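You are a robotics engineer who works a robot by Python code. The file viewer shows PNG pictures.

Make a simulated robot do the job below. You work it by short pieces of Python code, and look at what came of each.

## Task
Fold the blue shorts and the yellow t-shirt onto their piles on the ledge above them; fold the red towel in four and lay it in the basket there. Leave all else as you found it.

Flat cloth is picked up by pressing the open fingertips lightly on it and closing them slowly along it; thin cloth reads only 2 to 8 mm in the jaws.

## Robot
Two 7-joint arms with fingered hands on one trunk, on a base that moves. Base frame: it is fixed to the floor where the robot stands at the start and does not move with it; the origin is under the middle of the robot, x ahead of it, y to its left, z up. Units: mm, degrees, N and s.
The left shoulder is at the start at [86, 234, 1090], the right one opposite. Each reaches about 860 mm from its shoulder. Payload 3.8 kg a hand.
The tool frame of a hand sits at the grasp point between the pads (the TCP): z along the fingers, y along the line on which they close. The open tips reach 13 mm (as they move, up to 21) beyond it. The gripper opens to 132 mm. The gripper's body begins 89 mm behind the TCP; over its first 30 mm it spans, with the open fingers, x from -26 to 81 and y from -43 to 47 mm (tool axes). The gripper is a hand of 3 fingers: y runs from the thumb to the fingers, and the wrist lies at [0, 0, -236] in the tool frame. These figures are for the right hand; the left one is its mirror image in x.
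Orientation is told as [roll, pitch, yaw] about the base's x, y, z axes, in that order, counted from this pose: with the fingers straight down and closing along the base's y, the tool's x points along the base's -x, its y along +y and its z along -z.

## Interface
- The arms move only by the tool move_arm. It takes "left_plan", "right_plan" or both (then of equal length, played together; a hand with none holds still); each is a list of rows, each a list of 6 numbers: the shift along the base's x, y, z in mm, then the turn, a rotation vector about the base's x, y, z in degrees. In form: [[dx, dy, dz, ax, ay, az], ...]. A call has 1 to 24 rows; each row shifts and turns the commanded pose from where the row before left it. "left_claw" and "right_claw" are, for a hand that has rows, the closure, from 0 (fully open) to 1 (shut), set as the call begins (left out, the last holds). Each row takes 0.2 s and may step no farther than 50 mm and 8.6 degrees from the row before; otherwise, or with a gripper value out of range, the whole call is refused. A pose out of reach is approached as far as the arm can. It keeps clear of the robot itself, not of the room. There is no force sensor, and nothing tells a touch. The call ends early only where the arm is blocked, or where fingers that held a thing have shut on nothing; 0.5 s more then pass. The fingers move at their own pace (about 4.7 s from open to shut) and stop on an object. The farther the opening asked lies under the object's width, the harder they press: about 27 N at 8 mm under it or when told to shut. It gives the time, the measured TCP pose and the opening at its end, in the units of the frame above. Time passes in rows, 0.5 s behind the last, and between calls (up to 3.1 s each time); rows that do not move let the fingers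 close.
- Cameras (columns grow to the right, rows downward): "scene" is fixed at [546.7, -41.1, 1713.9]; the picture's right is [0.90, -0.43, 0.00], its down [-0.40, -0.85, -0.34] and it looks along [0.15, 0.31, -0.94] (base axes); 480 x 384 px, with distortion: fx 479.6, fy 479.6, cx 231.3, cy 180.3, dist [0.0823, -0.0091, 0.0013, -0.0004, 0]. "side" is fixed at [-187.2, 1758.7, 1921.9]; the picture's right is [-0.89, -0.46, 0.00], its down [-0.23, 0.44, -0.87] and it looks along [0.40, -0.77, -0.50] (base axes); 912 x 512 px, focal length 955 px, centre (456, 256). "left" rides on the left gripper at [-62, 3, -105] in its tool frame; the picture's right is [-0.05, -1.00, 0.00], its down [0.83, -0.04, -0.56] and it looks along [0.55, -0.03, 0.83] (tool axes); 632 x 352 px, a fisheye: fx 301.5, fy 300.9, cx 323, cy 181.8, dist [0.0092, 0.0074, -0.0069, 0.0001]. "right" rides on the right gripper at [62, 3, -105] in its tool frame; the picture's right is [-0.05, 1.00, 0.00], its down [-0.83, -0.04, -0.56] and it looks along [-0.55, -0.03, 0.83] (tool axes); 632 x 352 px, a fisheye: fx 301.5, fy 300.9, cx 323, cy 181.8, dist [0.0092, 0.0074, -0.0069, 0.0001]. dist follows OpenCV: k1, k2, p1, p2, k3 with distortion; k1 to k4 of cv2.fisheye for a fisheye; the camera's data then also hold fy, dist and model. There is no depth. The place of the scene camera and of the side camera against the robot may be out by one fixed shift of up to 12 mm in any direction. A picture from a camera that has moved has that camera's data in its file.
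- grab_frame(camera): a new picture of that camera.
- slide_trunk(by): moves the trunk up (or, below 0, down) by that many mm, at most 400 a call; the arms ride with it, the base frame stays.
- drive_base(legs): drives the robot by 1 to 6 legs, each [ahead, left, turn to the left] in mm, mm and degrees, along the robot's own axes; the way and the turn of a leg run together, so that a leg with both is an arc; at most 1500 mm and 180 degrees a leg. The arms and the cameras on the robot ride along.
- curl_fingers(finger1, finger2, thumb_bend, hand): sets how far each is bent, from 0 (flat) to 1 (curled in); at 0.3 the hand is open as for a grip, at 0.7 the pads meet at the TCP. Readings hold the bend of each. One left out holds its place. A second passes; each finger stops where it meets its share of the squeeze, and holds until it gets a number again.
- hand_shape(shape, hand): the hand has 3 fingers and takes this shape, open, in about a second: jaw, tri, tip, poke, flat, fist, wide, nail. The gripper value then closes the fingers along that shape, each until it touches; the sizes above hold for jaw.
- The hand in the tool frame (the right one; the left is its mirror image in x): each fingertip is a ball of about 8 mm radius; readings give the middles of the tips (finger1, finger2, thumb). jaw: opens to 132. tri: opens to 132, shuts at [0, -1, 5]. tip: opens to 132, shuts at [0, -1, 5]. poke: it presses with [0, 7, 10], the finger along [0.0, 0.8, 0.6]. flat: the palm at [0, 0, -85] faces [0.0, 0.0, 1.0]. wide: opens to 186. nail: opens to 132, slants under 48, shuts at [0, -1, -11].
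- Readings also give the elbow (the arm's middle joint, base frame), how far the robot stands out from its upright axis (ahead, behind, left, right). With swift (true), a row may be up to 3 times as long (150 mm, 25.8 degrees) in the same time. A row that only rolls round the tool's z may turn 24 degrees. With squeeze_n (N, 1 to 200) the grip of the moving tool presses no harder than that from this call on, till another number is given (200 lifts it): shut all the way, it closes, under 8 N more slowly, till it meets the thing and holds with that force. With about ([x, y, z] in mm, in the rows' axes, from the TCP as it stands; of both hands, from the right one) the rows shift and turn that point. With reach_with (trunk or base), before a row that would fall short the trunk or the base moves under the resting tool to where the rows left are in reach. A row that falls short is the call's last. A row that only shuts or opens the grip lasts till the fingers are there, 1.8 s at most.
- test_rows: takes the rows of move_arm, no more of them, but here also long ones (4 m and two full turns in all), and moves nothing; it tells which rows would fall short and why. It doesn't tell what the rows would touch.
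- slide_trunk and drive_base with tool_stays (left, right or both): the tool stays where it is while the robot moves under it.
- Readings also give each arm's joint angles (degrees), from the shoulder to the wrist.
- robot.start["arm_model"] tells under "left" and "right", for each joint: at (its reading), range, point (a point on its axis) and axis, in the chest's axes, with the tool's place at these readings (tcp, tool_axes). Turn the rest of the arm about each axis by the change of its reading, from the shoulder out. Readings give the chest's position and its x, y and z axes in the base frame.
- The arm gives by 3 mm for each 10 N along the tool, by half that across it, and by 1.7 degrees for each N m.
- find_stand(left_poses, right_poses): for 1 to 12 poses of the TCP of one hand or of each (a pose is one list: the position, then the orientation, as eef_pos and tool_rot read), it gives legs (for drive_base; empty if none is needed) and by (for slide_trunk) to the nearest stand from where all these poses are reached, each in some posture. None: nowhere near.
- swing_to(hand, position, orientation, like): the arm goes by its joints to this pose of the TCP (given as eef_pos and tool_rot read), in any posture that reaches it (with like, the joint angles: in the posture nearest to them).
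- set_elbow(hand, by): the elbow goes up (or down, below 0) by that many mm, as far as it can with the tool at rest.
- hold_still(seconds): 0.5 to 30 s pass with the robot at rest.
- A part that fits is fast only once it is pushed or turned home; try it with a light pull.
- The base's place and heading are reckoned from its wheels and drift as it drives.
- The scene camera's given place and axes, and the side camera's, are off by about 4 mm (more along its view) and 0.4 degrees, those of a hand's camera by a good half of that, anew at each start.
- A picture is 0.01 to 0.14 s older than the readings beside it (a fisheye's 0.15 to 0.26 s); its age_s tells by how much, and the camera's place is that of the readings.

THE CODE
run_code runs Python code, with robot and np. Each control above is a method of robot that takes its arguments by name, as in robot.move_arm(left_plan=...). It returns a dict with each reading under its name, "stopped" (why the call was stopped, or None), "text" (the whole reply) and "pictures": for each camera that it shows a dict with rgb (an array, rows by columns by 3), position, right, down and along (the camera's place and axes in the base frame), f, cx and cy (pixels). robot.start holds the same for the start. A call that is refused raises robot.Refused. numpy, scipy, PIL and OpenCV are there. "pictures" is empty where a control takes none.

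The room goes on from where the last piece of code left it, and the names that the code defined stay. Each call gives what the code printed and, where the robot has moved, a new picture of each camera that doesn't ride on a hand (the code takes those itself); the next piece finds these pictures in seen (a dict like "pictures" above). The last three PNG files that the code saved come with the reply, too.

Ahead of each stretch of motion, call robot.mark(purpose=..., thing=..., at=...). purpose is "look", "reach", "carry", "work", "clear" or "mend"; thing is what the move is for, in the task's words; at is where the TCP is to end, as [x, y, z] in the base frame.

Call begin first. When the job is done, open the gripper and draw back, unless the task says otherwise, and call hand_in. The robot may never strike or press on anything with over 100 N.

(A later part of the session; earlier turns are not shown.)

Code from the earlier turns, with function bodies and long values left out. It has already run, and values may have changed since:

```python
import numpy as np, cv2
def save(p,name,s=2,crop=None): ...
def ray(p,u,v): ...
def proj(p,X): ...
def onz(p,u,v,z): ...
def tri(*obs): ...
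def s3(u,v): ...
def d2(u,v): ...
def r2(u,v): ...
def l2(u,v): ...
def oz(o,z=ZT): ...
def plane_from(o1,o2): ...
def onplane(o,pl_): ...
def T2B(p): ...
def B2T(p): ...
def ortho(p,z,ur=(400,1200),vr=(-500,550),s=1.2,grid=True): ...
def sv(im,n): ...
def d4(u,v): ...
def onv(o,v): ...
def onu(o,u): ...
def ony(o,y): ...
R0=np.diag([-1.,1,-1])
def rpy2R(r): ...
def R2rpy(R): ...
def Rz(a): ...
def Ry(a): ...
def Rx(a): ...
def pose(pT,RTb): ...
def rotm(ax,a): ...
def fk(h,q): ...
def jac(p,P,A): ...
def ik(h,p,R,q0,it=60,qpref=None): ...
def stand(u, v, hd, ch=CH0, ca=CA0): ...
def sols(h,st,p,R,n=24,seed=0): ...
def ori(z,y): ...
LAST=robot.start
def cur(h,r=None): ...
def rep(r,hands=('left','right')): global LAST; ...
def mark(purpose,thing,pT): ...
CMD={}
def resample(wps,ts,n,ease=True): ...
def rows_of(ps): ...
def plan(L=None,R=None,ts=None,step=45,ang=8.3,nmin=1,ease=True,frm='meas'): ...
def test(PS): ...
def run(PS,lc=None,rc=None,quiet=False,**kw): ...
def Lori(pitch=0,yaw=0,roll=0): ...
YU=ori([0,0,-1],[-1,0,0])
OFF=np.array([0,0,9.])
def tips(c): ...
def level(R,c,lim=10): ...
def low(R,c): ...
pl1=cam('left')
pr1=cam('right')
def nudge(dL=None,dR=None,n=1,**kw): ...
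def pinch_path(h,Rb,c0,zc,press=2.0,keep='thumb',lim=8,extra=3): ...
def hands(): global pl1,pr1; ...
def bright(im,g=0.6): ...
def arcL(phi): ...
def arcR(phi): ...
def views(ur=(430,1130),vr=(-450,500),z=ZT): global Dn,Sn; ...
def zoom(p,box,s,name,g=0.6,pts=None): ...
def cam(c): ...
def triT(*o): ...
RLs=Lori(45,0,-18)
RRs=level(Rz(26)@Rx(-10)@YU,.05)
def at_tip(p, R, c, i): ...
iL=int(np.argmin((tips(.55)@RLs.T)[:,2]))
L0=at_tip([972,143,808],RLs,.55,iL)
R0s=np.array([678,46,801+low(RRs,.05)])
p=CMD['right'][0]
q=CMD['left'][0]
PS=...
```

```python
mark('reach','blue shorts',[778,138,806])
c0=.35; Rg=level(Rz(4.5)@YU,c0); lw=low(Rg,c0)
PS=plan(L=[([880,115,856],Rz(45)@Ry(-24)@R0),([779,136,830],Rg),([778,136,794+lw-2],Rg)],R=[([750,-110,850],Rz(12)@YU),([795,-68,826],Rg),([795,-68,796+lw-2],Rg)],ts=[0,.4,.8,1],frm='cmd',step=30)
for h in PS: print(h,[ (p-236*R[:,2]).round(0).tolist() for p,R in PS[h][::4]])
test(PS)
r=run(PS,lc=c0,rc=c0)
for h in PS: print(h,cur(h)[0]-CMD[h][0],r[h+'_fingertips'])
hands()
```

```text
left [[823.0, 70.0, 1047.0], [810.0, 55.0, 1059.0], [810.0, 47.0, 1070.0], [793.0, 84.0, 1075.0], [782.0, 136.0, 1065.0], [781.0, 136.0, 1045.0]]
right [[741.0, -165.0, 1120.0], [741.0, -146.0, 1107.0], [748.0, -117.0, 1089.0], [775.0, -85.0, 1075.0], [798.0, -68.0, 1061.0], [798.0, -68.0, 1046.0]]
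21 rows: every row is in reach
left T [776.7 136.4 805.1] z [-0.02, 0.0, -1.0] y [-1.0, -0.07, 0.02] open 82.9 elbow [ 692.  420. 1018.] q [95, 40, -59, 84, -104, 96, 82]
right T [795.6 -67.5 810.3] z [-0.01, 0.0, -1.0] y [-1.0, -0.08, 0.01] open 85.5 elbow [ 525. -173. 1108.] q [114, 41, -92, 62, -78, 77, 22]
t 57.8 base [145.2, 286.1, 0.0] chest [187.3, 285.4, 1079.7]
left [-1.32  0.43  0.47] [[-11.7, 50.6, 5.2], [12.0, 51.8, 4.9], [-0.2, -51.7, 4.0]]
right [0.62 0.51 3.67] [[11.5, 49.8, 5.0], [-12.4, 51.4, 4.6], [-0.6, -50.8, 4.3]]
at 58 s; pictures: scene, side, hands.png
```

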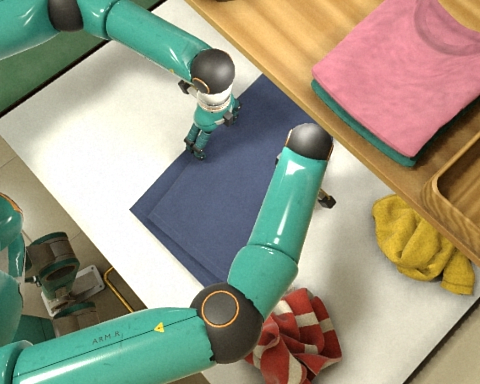

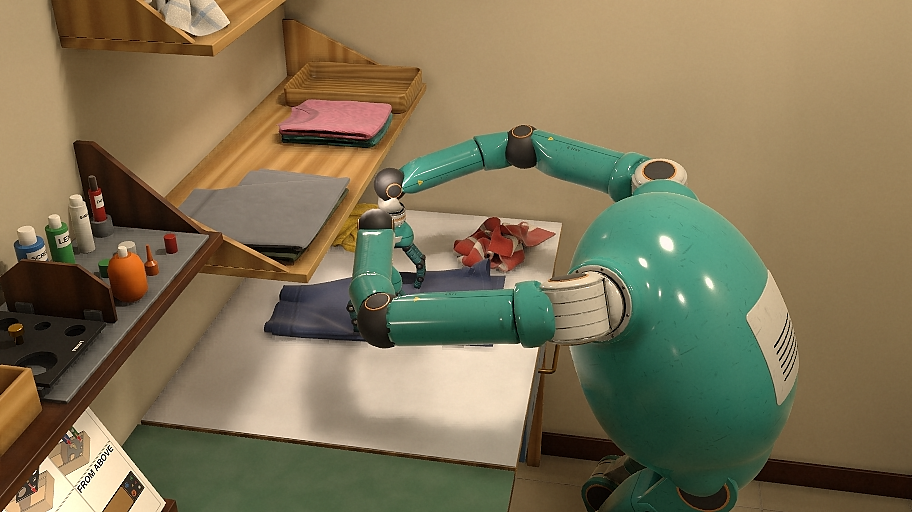

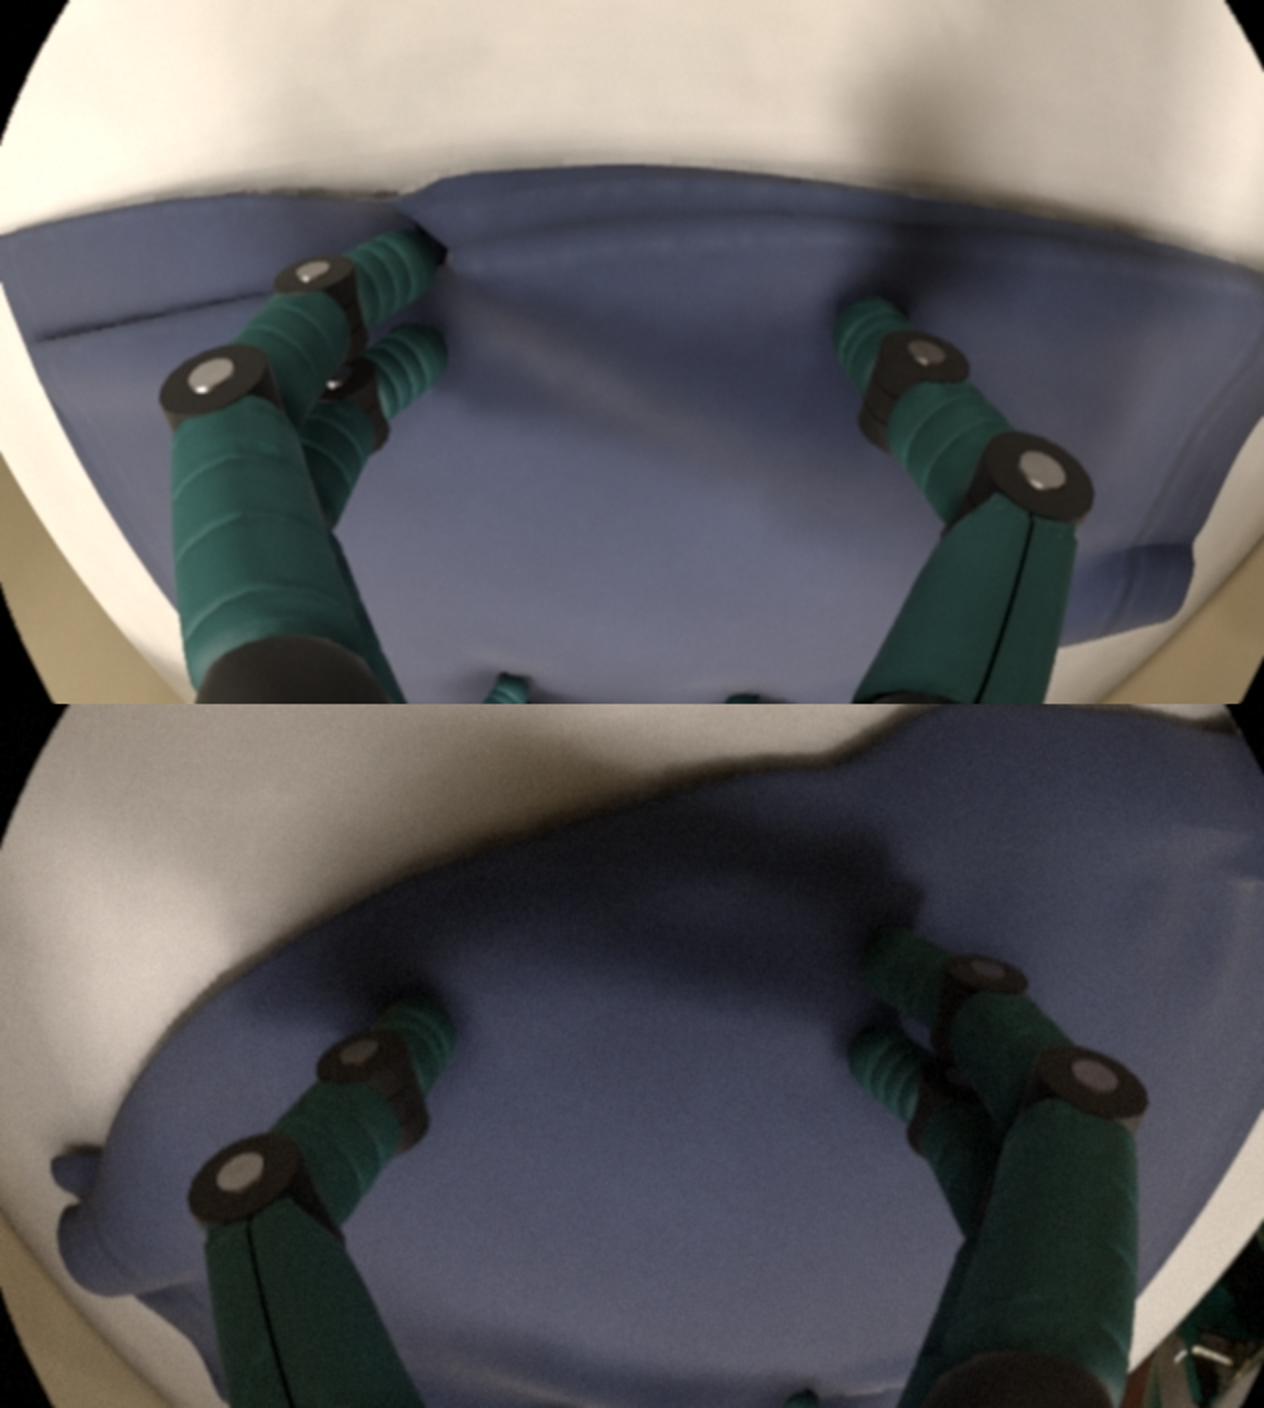

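```python
PS={'left':pinch_path('left',Rz(4.5)@YU,c0,792.0,press=2.6,keep='mid',lim=2,extra=2),'right':pinch_path('right',Rz(4.5)@YU,c0,797.4,press=2.4,keep='mid',lim=2,extra=2)}
r=run(PS,lc=1,rc=1)
for h in PS: print(h,cur(h)[0]-CMD[h][0],r[h+'_fingertips'])
hands(); _=zoom(cam('side'),(240,230,540,370),5,'a.png',.6)
```

```text
left T [776.3 135.4 804.1] z [-0.03, -0.0, -1.0] y [-1.0, -0.07, 0.03] open 7.5 elbow [ 692.  419. 1017.] q [95, 40, -59, 83, -103, 96, 82]
right T [794.4 -67.3 810.3] z [-0.04, 0.0, -1.0] y [-1.0, -0.08, 0.03] open 15.1 elbow [ 528. -168. 1106.] q [114, 40, -92, 59, -77, 79, 21]
t 61.9 base [145.2, 286.1, 0.0] chest [187.1, 285.1, 1079.7]
left [-1.74 -0.59  1.79] [[-12.1, 4.7, 6.3], [11.8, 5.3, 6.6], [0.6, -23.5, 4.9]]
right [-0.58  0.67  2.39] [[11.9, 6.7, 3.5], [-11.8, 7.7, 3.8], [-0.9, -13.6, 1.4]]
at 62 s; pictures: scene, side, hands.png, a.png
```

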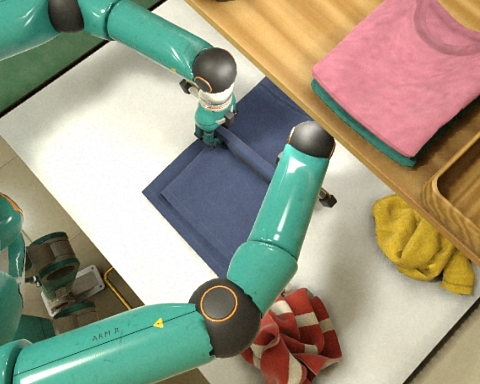

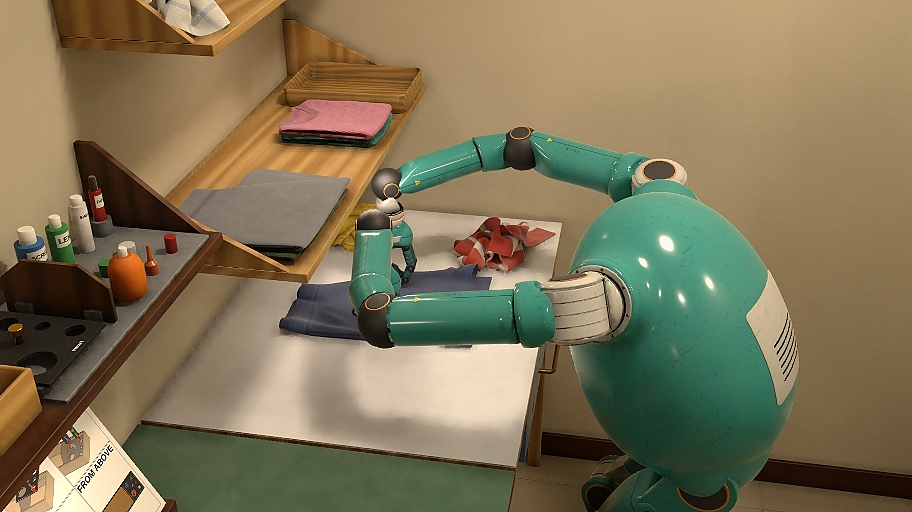

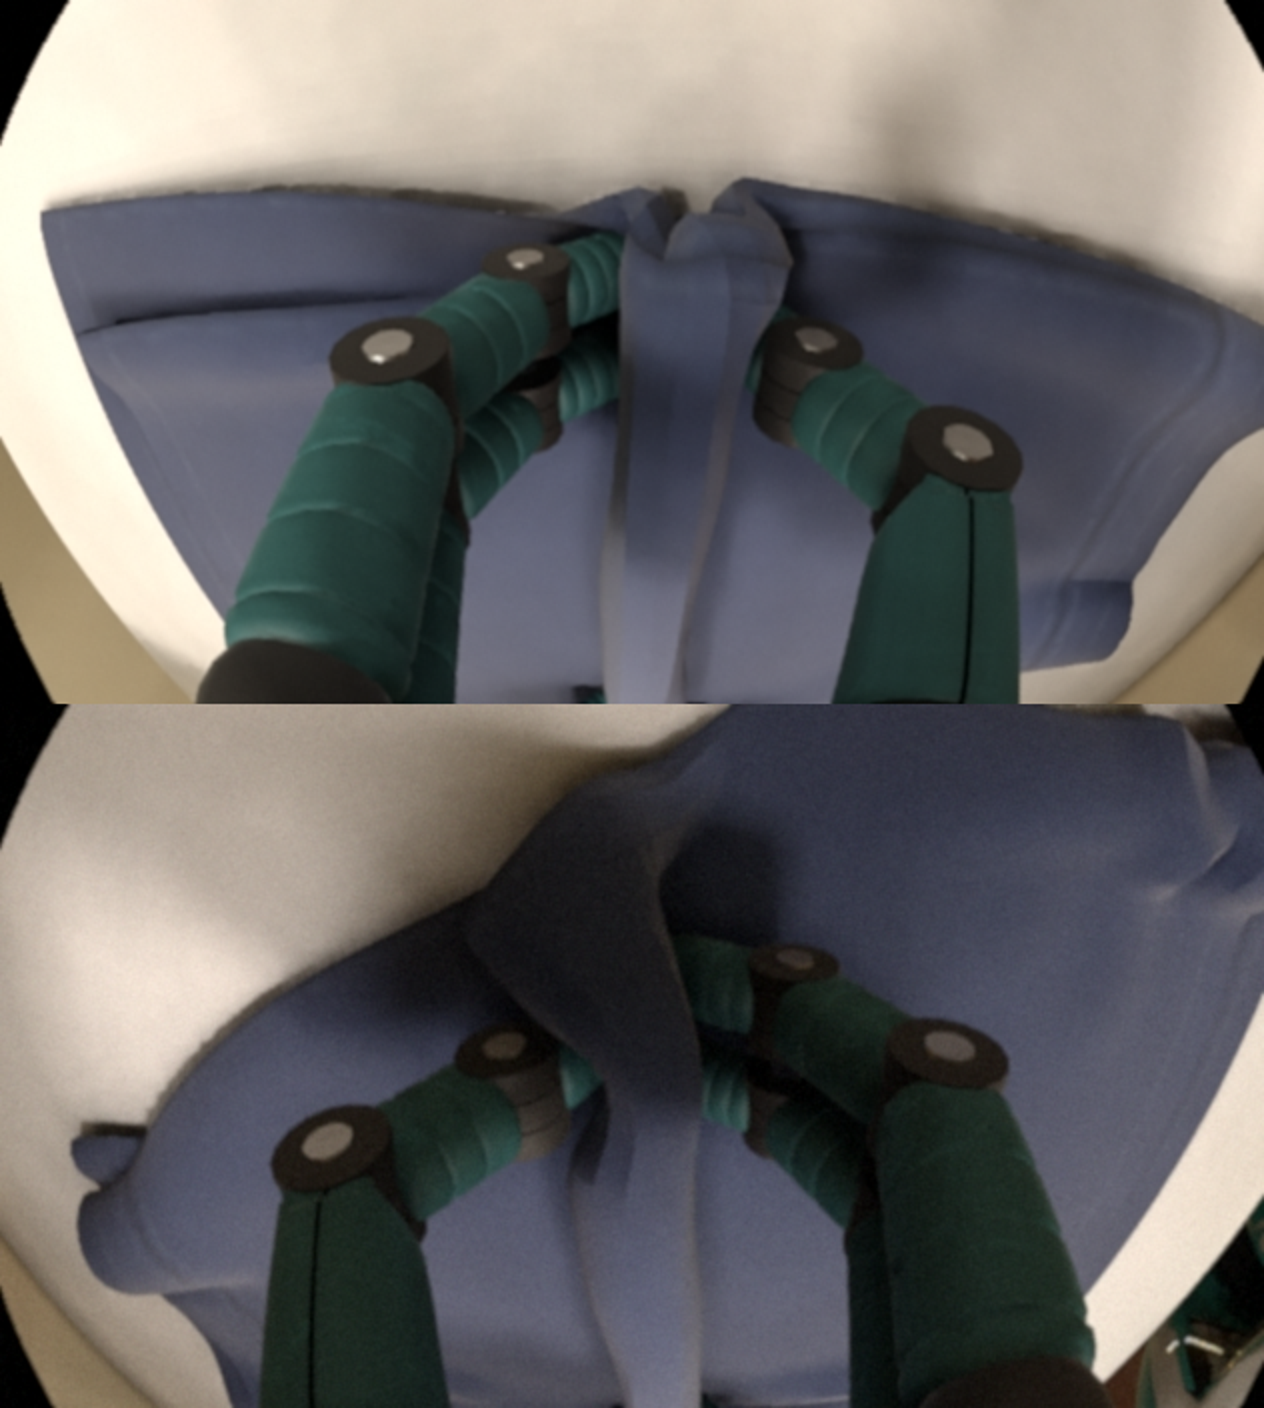

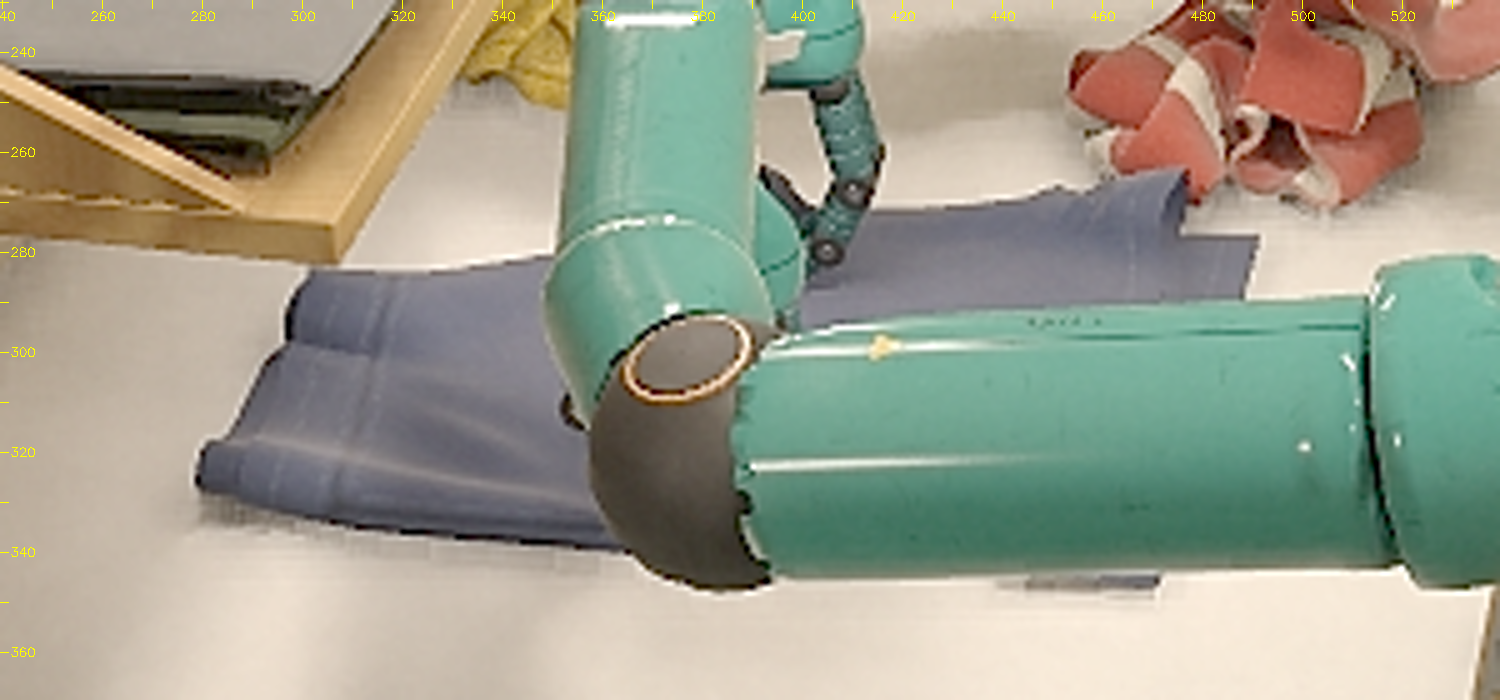

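```python
mark('carry','blue shorts',[845,428,1198])
SEP=np.linalg.norm((CMD['left'][0]-CMD['right'][0])[:2]); print(SEP)
def pair(c,yaw,pitch,sep=None):
    sep=sep or SEP; c=np.array(c,float); d=Rz(yaw)@np.array([0,sep/2,0]); R=Rz(yaw)@Ry(-pitch)@YU
    return (c+d,R),(c-d,R)
def plan2(ws,**kw):
    W=[pair(*w) for w in ws]; return plan(L=[w[0] for w in W],R=[w[1] for w in W],frm='cmd',**kw)
PS=plan2([([770,36,850],4,14),([735,45,950],0,30),([700,65,1120],-9,52),([675,91,1375],-17.2,82)],step=42)
for h in PS: print(h,[ (p-236*R[:,2]).round(0).tolist() for p,R in PS[h][:8]])
test(PS)
r=run(PS)
hands()
```

```text
204.70710783946902
left [[786.0, 137.0, 1038.0], [767.0, 136.0, 1048.0], [743.0, 135.0, 1060.0], [715.0, 134.0, 1074.0], [688.0, 136.0, 1092.0], [659.0, 140.0, 1117.0], [629.0, 145.0, 1143.0], [604.0, 153.0, 1169.0]]
right [[803.0, -67.0, 1044.0], [783.0, -68.0, 1052.0], [759.0, -69.0, 1062.0], [730.0, -70.0, 1075.0], [701.0, -69.0, 1092.0], [667.0, -65.0, 1116.0], [632.0, -60.0, 1143.0], [600.0, -52.0, 1169.0]]
19 rows: every row is in reach
left T [ 703.6  189.2 1374.8] z [0.95, -0.29, -0.14] y [-0.14, 0.04, -0.99] open 7.3 elbow [ 601.  516. 1320.] q [157, 67, -62, 120, -117, 103, 79]
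right T [ 645.2   -6.5 1374.8] z [0.95, -0.29, -0.15] y [-0.14, 0.04, -0.99] open 12.0 elbow [ 365. -218. 1326.] q [159, 67, -66, 120, -116, 100, 80]
t 66.7 base [145.2, 286.1, 0.0] chest [188.2, 285.4, 1078.9]
at 67 s; pictures: scene, side, hands.png
```

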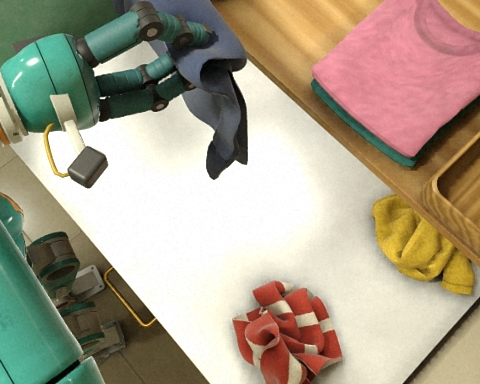

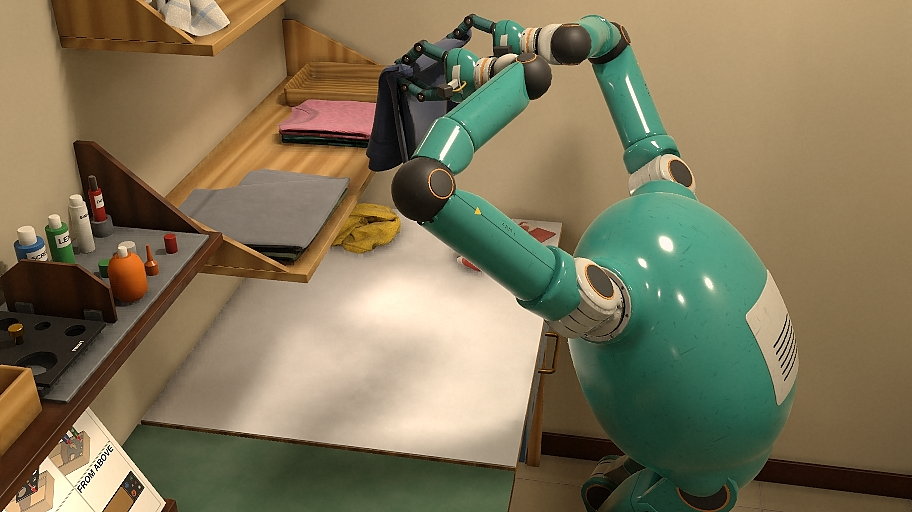

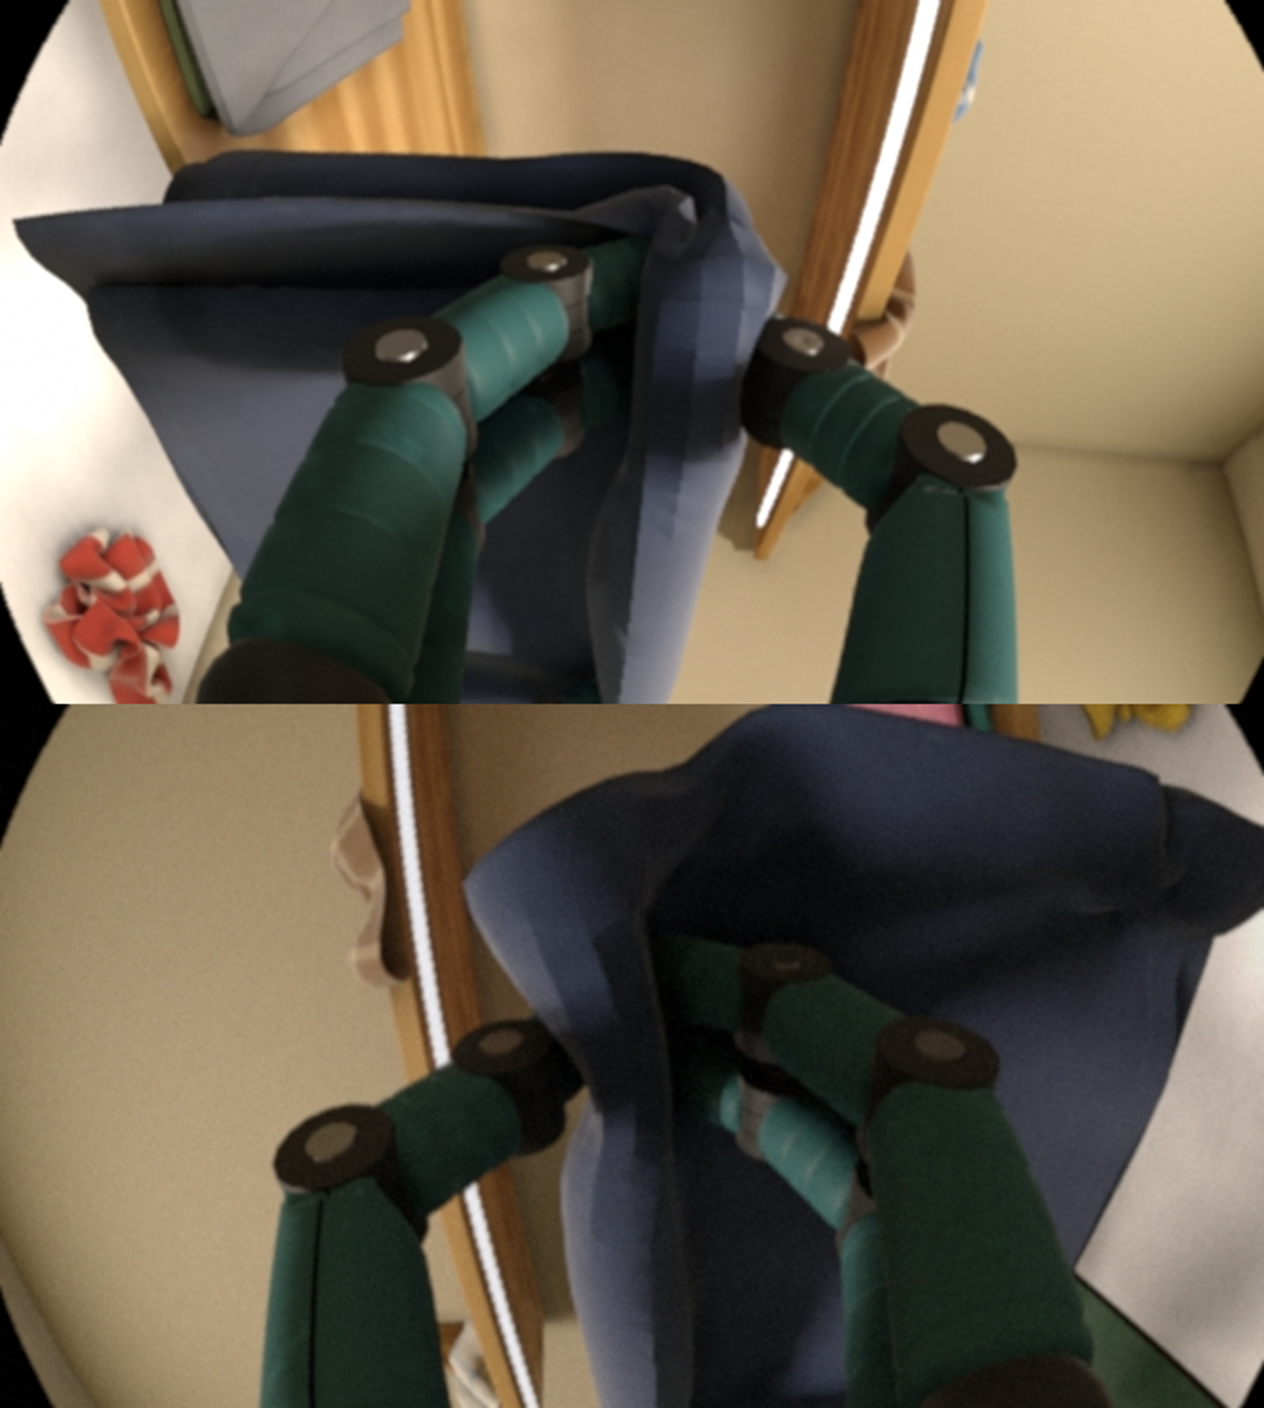

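```python
def base_now():
    x,y,h=LAST['robot x, y, heading']; p=B2T([x,y,0])+OFF; return p[0],p[1],h-17.2
def drive_to(u,v,hd,**kw):
    u0,v0,h0=base_now(); dh=hd-h0
    d=Rz(-(h0+dh/2))@np.array([u-u0,v-v0,0])
    r=robot.drive_base(legs=[[float(d[0]),float(d[1]),float(dh)]],**kw); rep(r); print('base T',np.round(base_now(),1))
    for h in('left','right'): CMD[h]=cur(h)
    return r
r=drive_to(235,322,0)
hands(); Dn=cam('side'); Sn=cam('scene')
_=zoom(Dn,(130,0,500,300),4,'a.png',.6)
sv(np.vstack([ortho(pl1,1170,ur=(750,1150),vr=(-100,560),s=1.6),ortho(pr1,1170,ur=(750,1150),vr=(-260,400),s=1.6)]),'o1.png')
```

```text
STOPPED stopped in leg 1: the robot was blocked (the scanner: something stands in the base's way); the commanded pose is now the measured one
left T [ 713.2  301.5 1374.5] z [0.98, -0.15, -0.14] y [-0.14, 0.02, -0.99] open 7.3 elbow [ 564.  611. 1319.] q [157, 67, -62, 120, -117, 103, 79]
right T [ 683.   100.2 1374.6] z [0.98, -0.15, -0.15] y [-0.14, 0.02, -0.99] open 12.0 elbow [ 437. -151. 1326.] q [160, 67, -66, 120, -116, 100, 80]
t 71.3 base [141.4, 327.6, 8.6] chest [183.4, 335.0, 1078.8]
base T [232.  271.1  -8.6]
at 71 s; pictures: scene, side, hands.png, a.png, o1.png
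```

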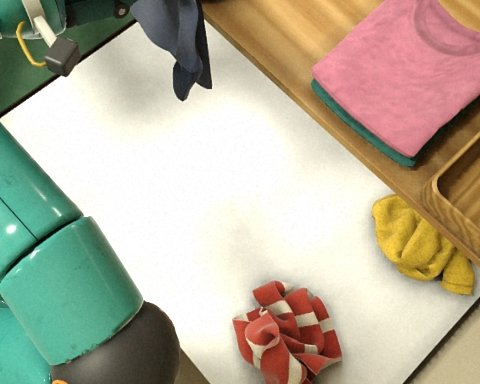

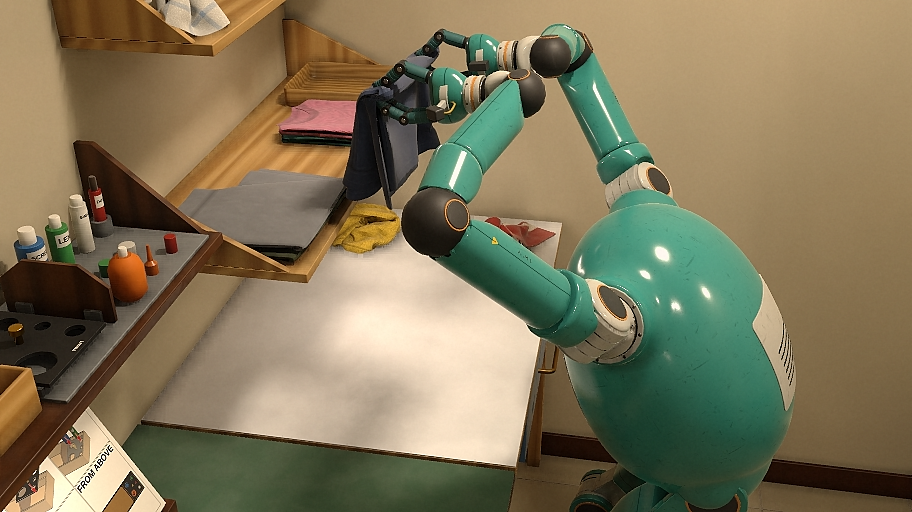

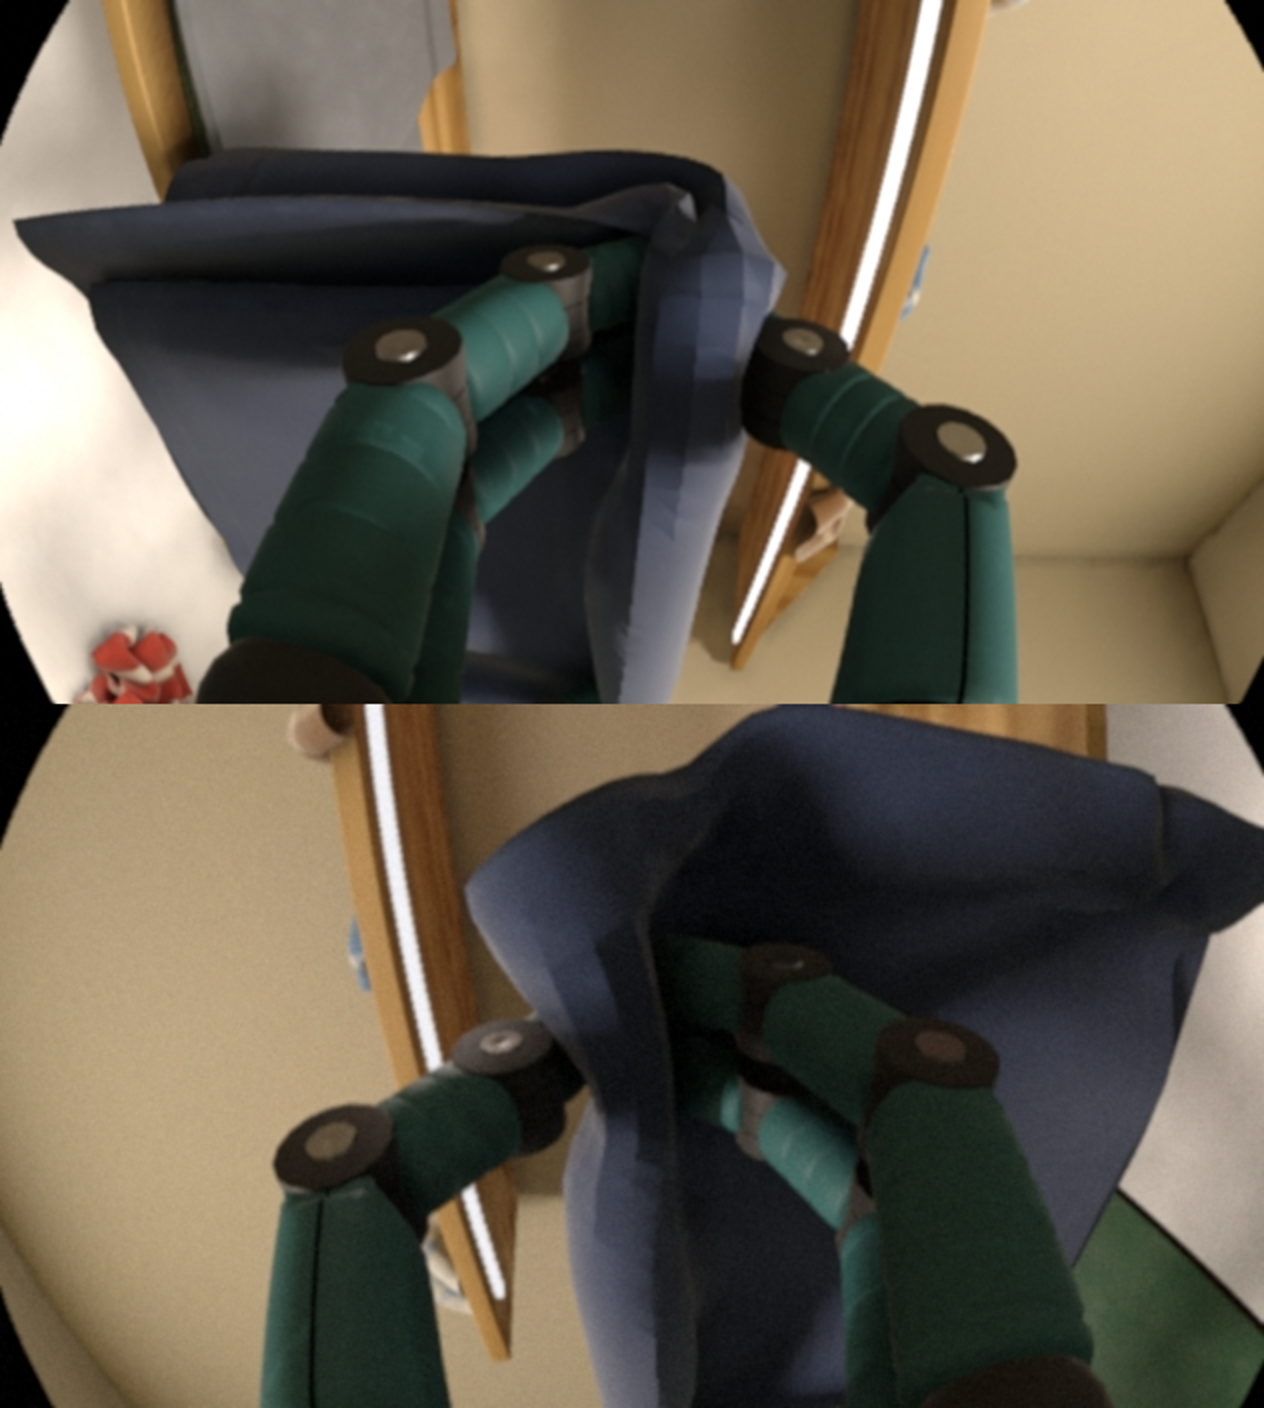

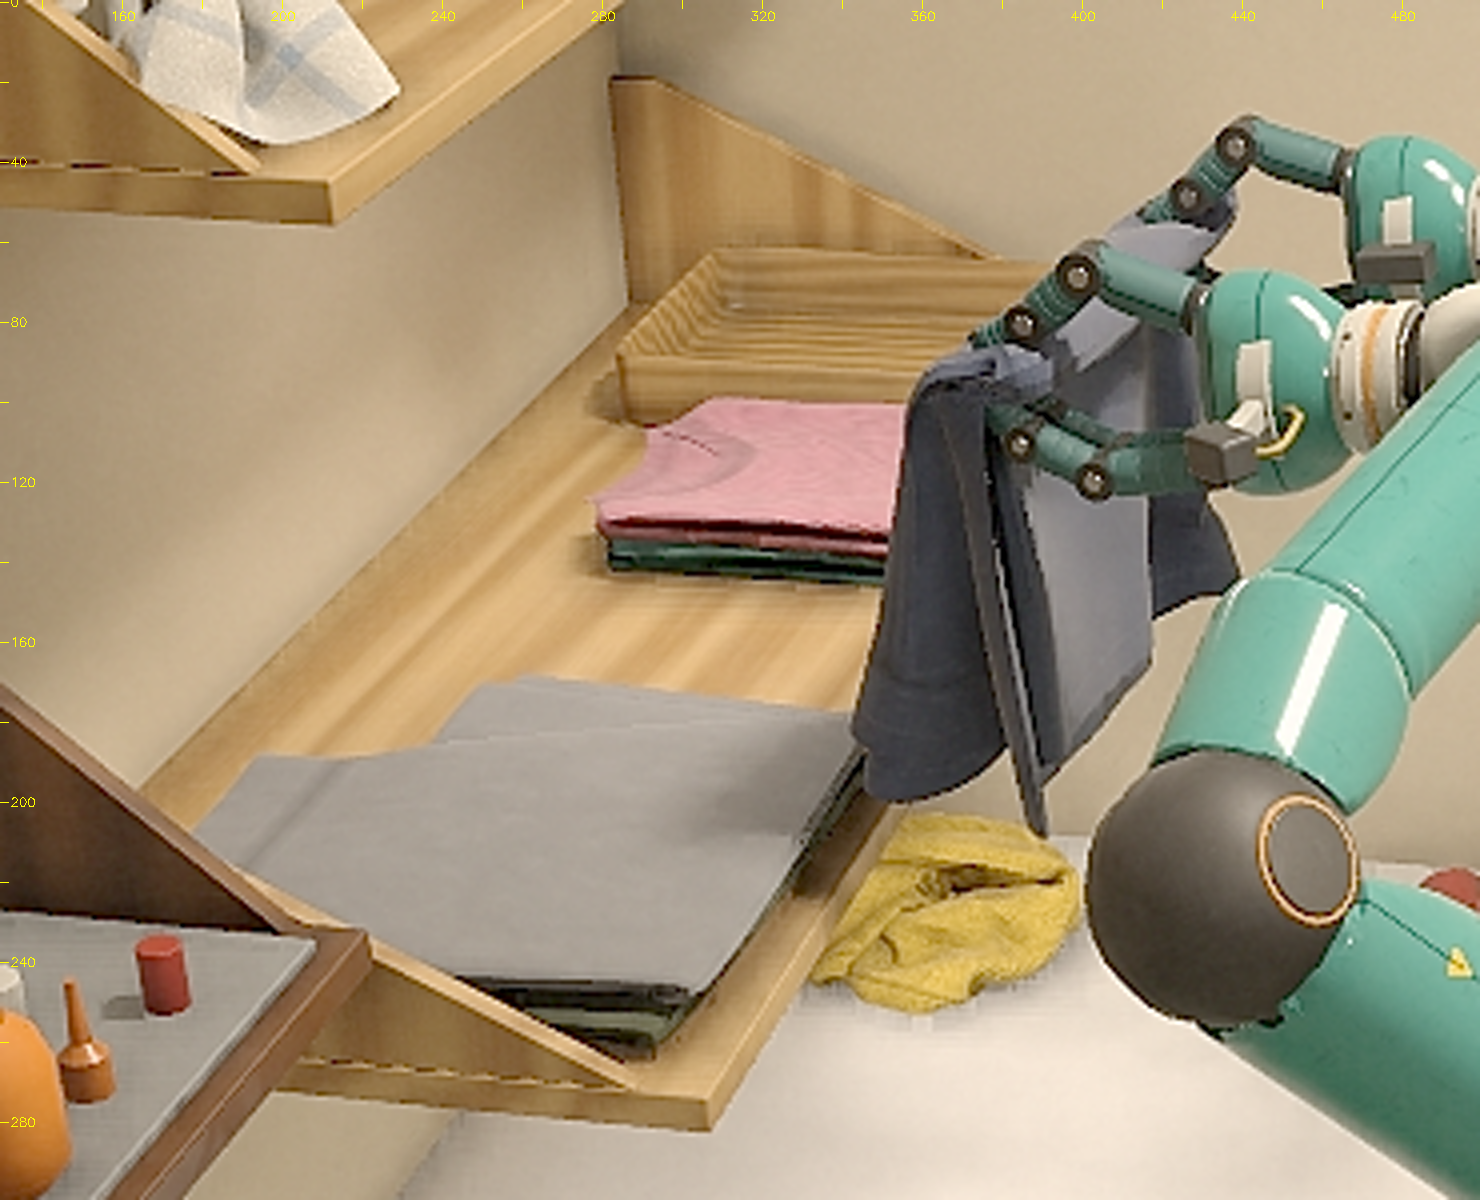

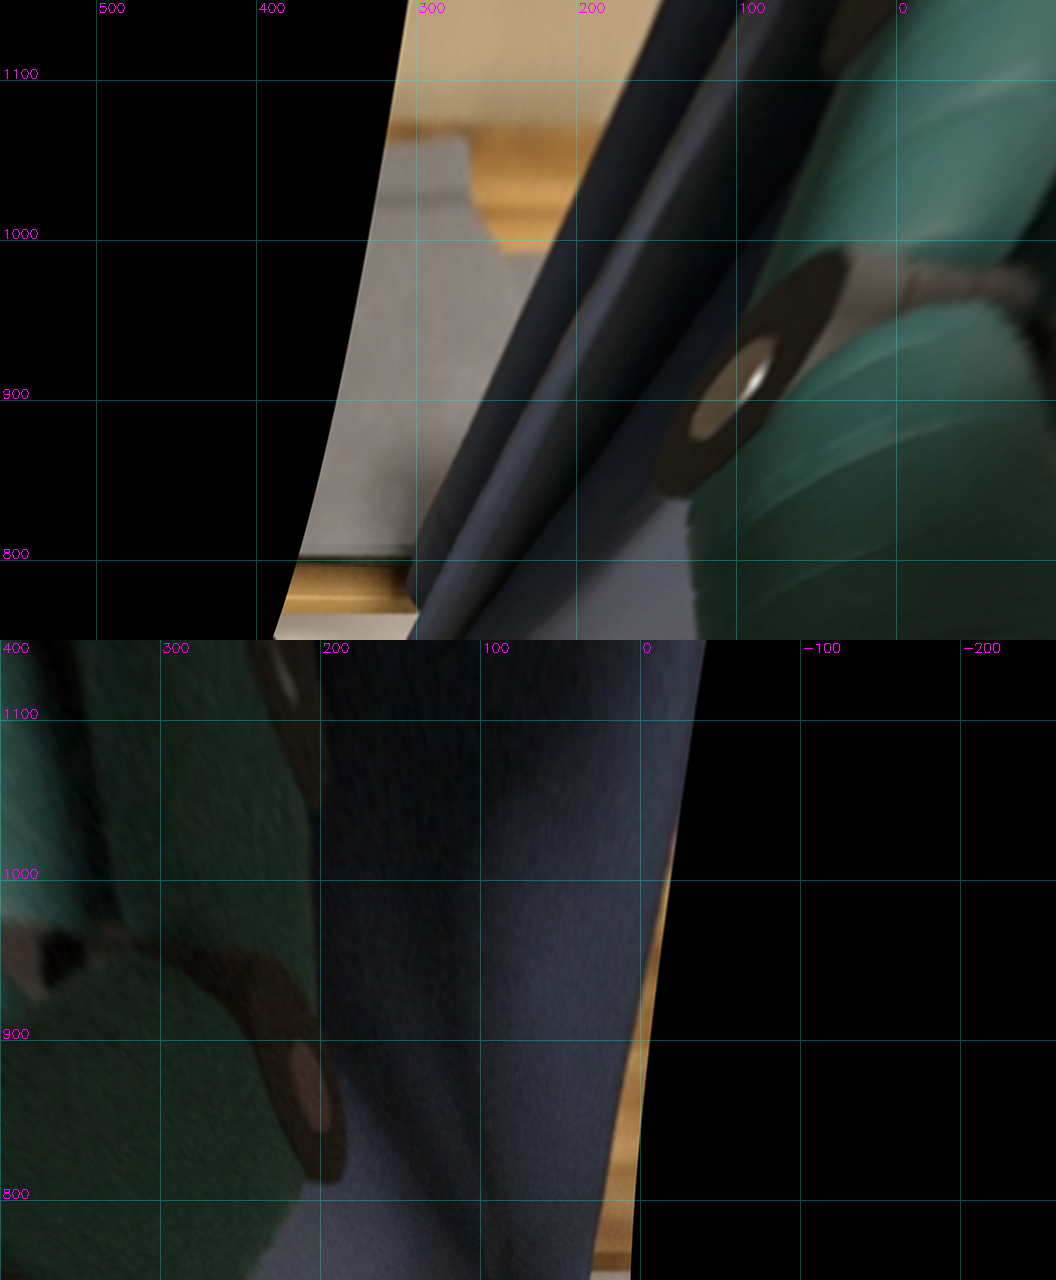

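```python
print('bottom leg inner hem',triT((pl1,8,110),(Dn,390,208)))
print('top leg inner hem',triT((pl1,45,145),(Dn,390,194)))
print('waist left',triT((pl1,86,92),(Dn,350,199)))
print('top leg outer hem',triT((Sn,183,100),(Dn,438,146)))
print('bottom leg outer hem',triT((Sn,210,88),(Dn,417,165)))
print('grey waist right corner',triT((pl1,*proj(pl1,T2B([1067,270,1170]))),(Dn,194,188.5)))
print('grey leg corner',triT((pl1,*proj(pl1,T2B([992,246,1170]))),(Dn,238,185)))
for q in [(303,246),(343,178),(260,168),(194,188.5),(240,243)]: print(B2T(onz(Dn,*q,1170)).round(0),end=' ')
print()
for u in (1060,1080,1100):
    PS=plan2([([760,310,1405],0,84),([u,322,1400],0,88)]); test(PS)
```

```text
bottom leg inner hem (array([ 695.,  334., 1194.]), [0.4, 0.4])
top leg inner hem (array([ 703.,  303., 1205.]), [0.2, 0.2])
waist left (array([ 769.,  306., 1187.]), [5.2, 5.2])
top leg outer hem (array([ 667.,   55., 1192.]), [1.6, 1.6])
bottom leg outer hem (array([ 712.,   62., 1153.]), [2.9, 2.9])
grey waist right corner (array([1080.,  267., 1165.]), [1.0, 1.0])
grey leg corner (array([1004.,  241., 1165.]), [2.2, 2.2])
[ 814.  445. 1170.] [ 823.  183. 1170.] [ 990.  168. 1170.] [1076.  274. 1170.] [ 918.  453. 1170.] 
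13 rows: right hand would fall short: row 12, 13 (row 12: the arm is stretched; short by 6.0 mm and 0.0 degrees; no clear posture reaches the last pose from here; it does with the base 100.0 mm ahead and 0.0 to the left; with reach_with the robot looks for a place from which the rows are in reach)
13 rows: right hand would fall short: row 12, 13 (row 12: the arm is stretched; short by 24.0 mm and 0.0 degrees; no clear posture reaches the last pose from here; it does with the base 200.0 mm ahead and 0.0 to the left; with reach_with the robot looks for a place from which the rows are in reach)
14 rows: right hand would fall short: row 12, 13, 14 (row 12: the arm is stretched; short by 13.0 mm and 0.0 degrees; no clear posture reaches the last pose from here; it does with the base 141.0 mm ahead and 141.0 to the left; with reach_with the robot looks for a place from which the rows are in reach)
at 71 s; pictures: scene, side
```

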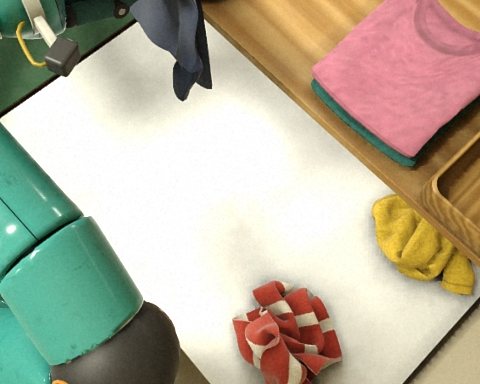

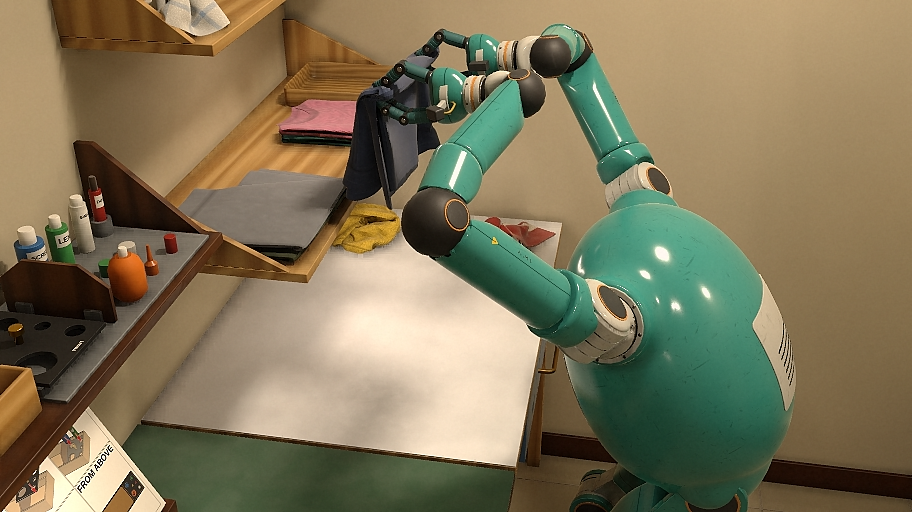

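```python
u0,v0,h0=base_now()
r=drive_to(u0,v0,1.0)
for u in (1060,1075):
    PS=plan2([([760,318,1400],0,84),([u,322,1395],0,88)]); test(PS)
hands()
sv(ortho(pl1,1167,ur=(750,1150),vr=(-100,560),s=1.6),'o1.png')
```

```text
left T [ 701.5  381.  1374.6] z [0.99, 0.01, -0.14] y [-0.14, -0.0, -0.99] open 7.3 elbow [ 503.  661. 1319.] q [157, 67, -62, 120, -117, 103, 79]
right T [ 705.3  177.6 1375. ] z [0.99, 0.01, -0.15] y [-0.15, 0.0, -0.99] open 12.0 elbow [ 505. -111. 1326.] q [160, 67, -66, 120, -116, 100, 80]
t 72.5 base [142.7, 333.2, 18.0] chest [181.9, 341.1, 1078.9]
base T [234.8 276.1   0.8]
11 rows: every row is in reach
11 rows: every row is in reach
at 73 s; pictures: scene, side, hands.png, o1.png
```

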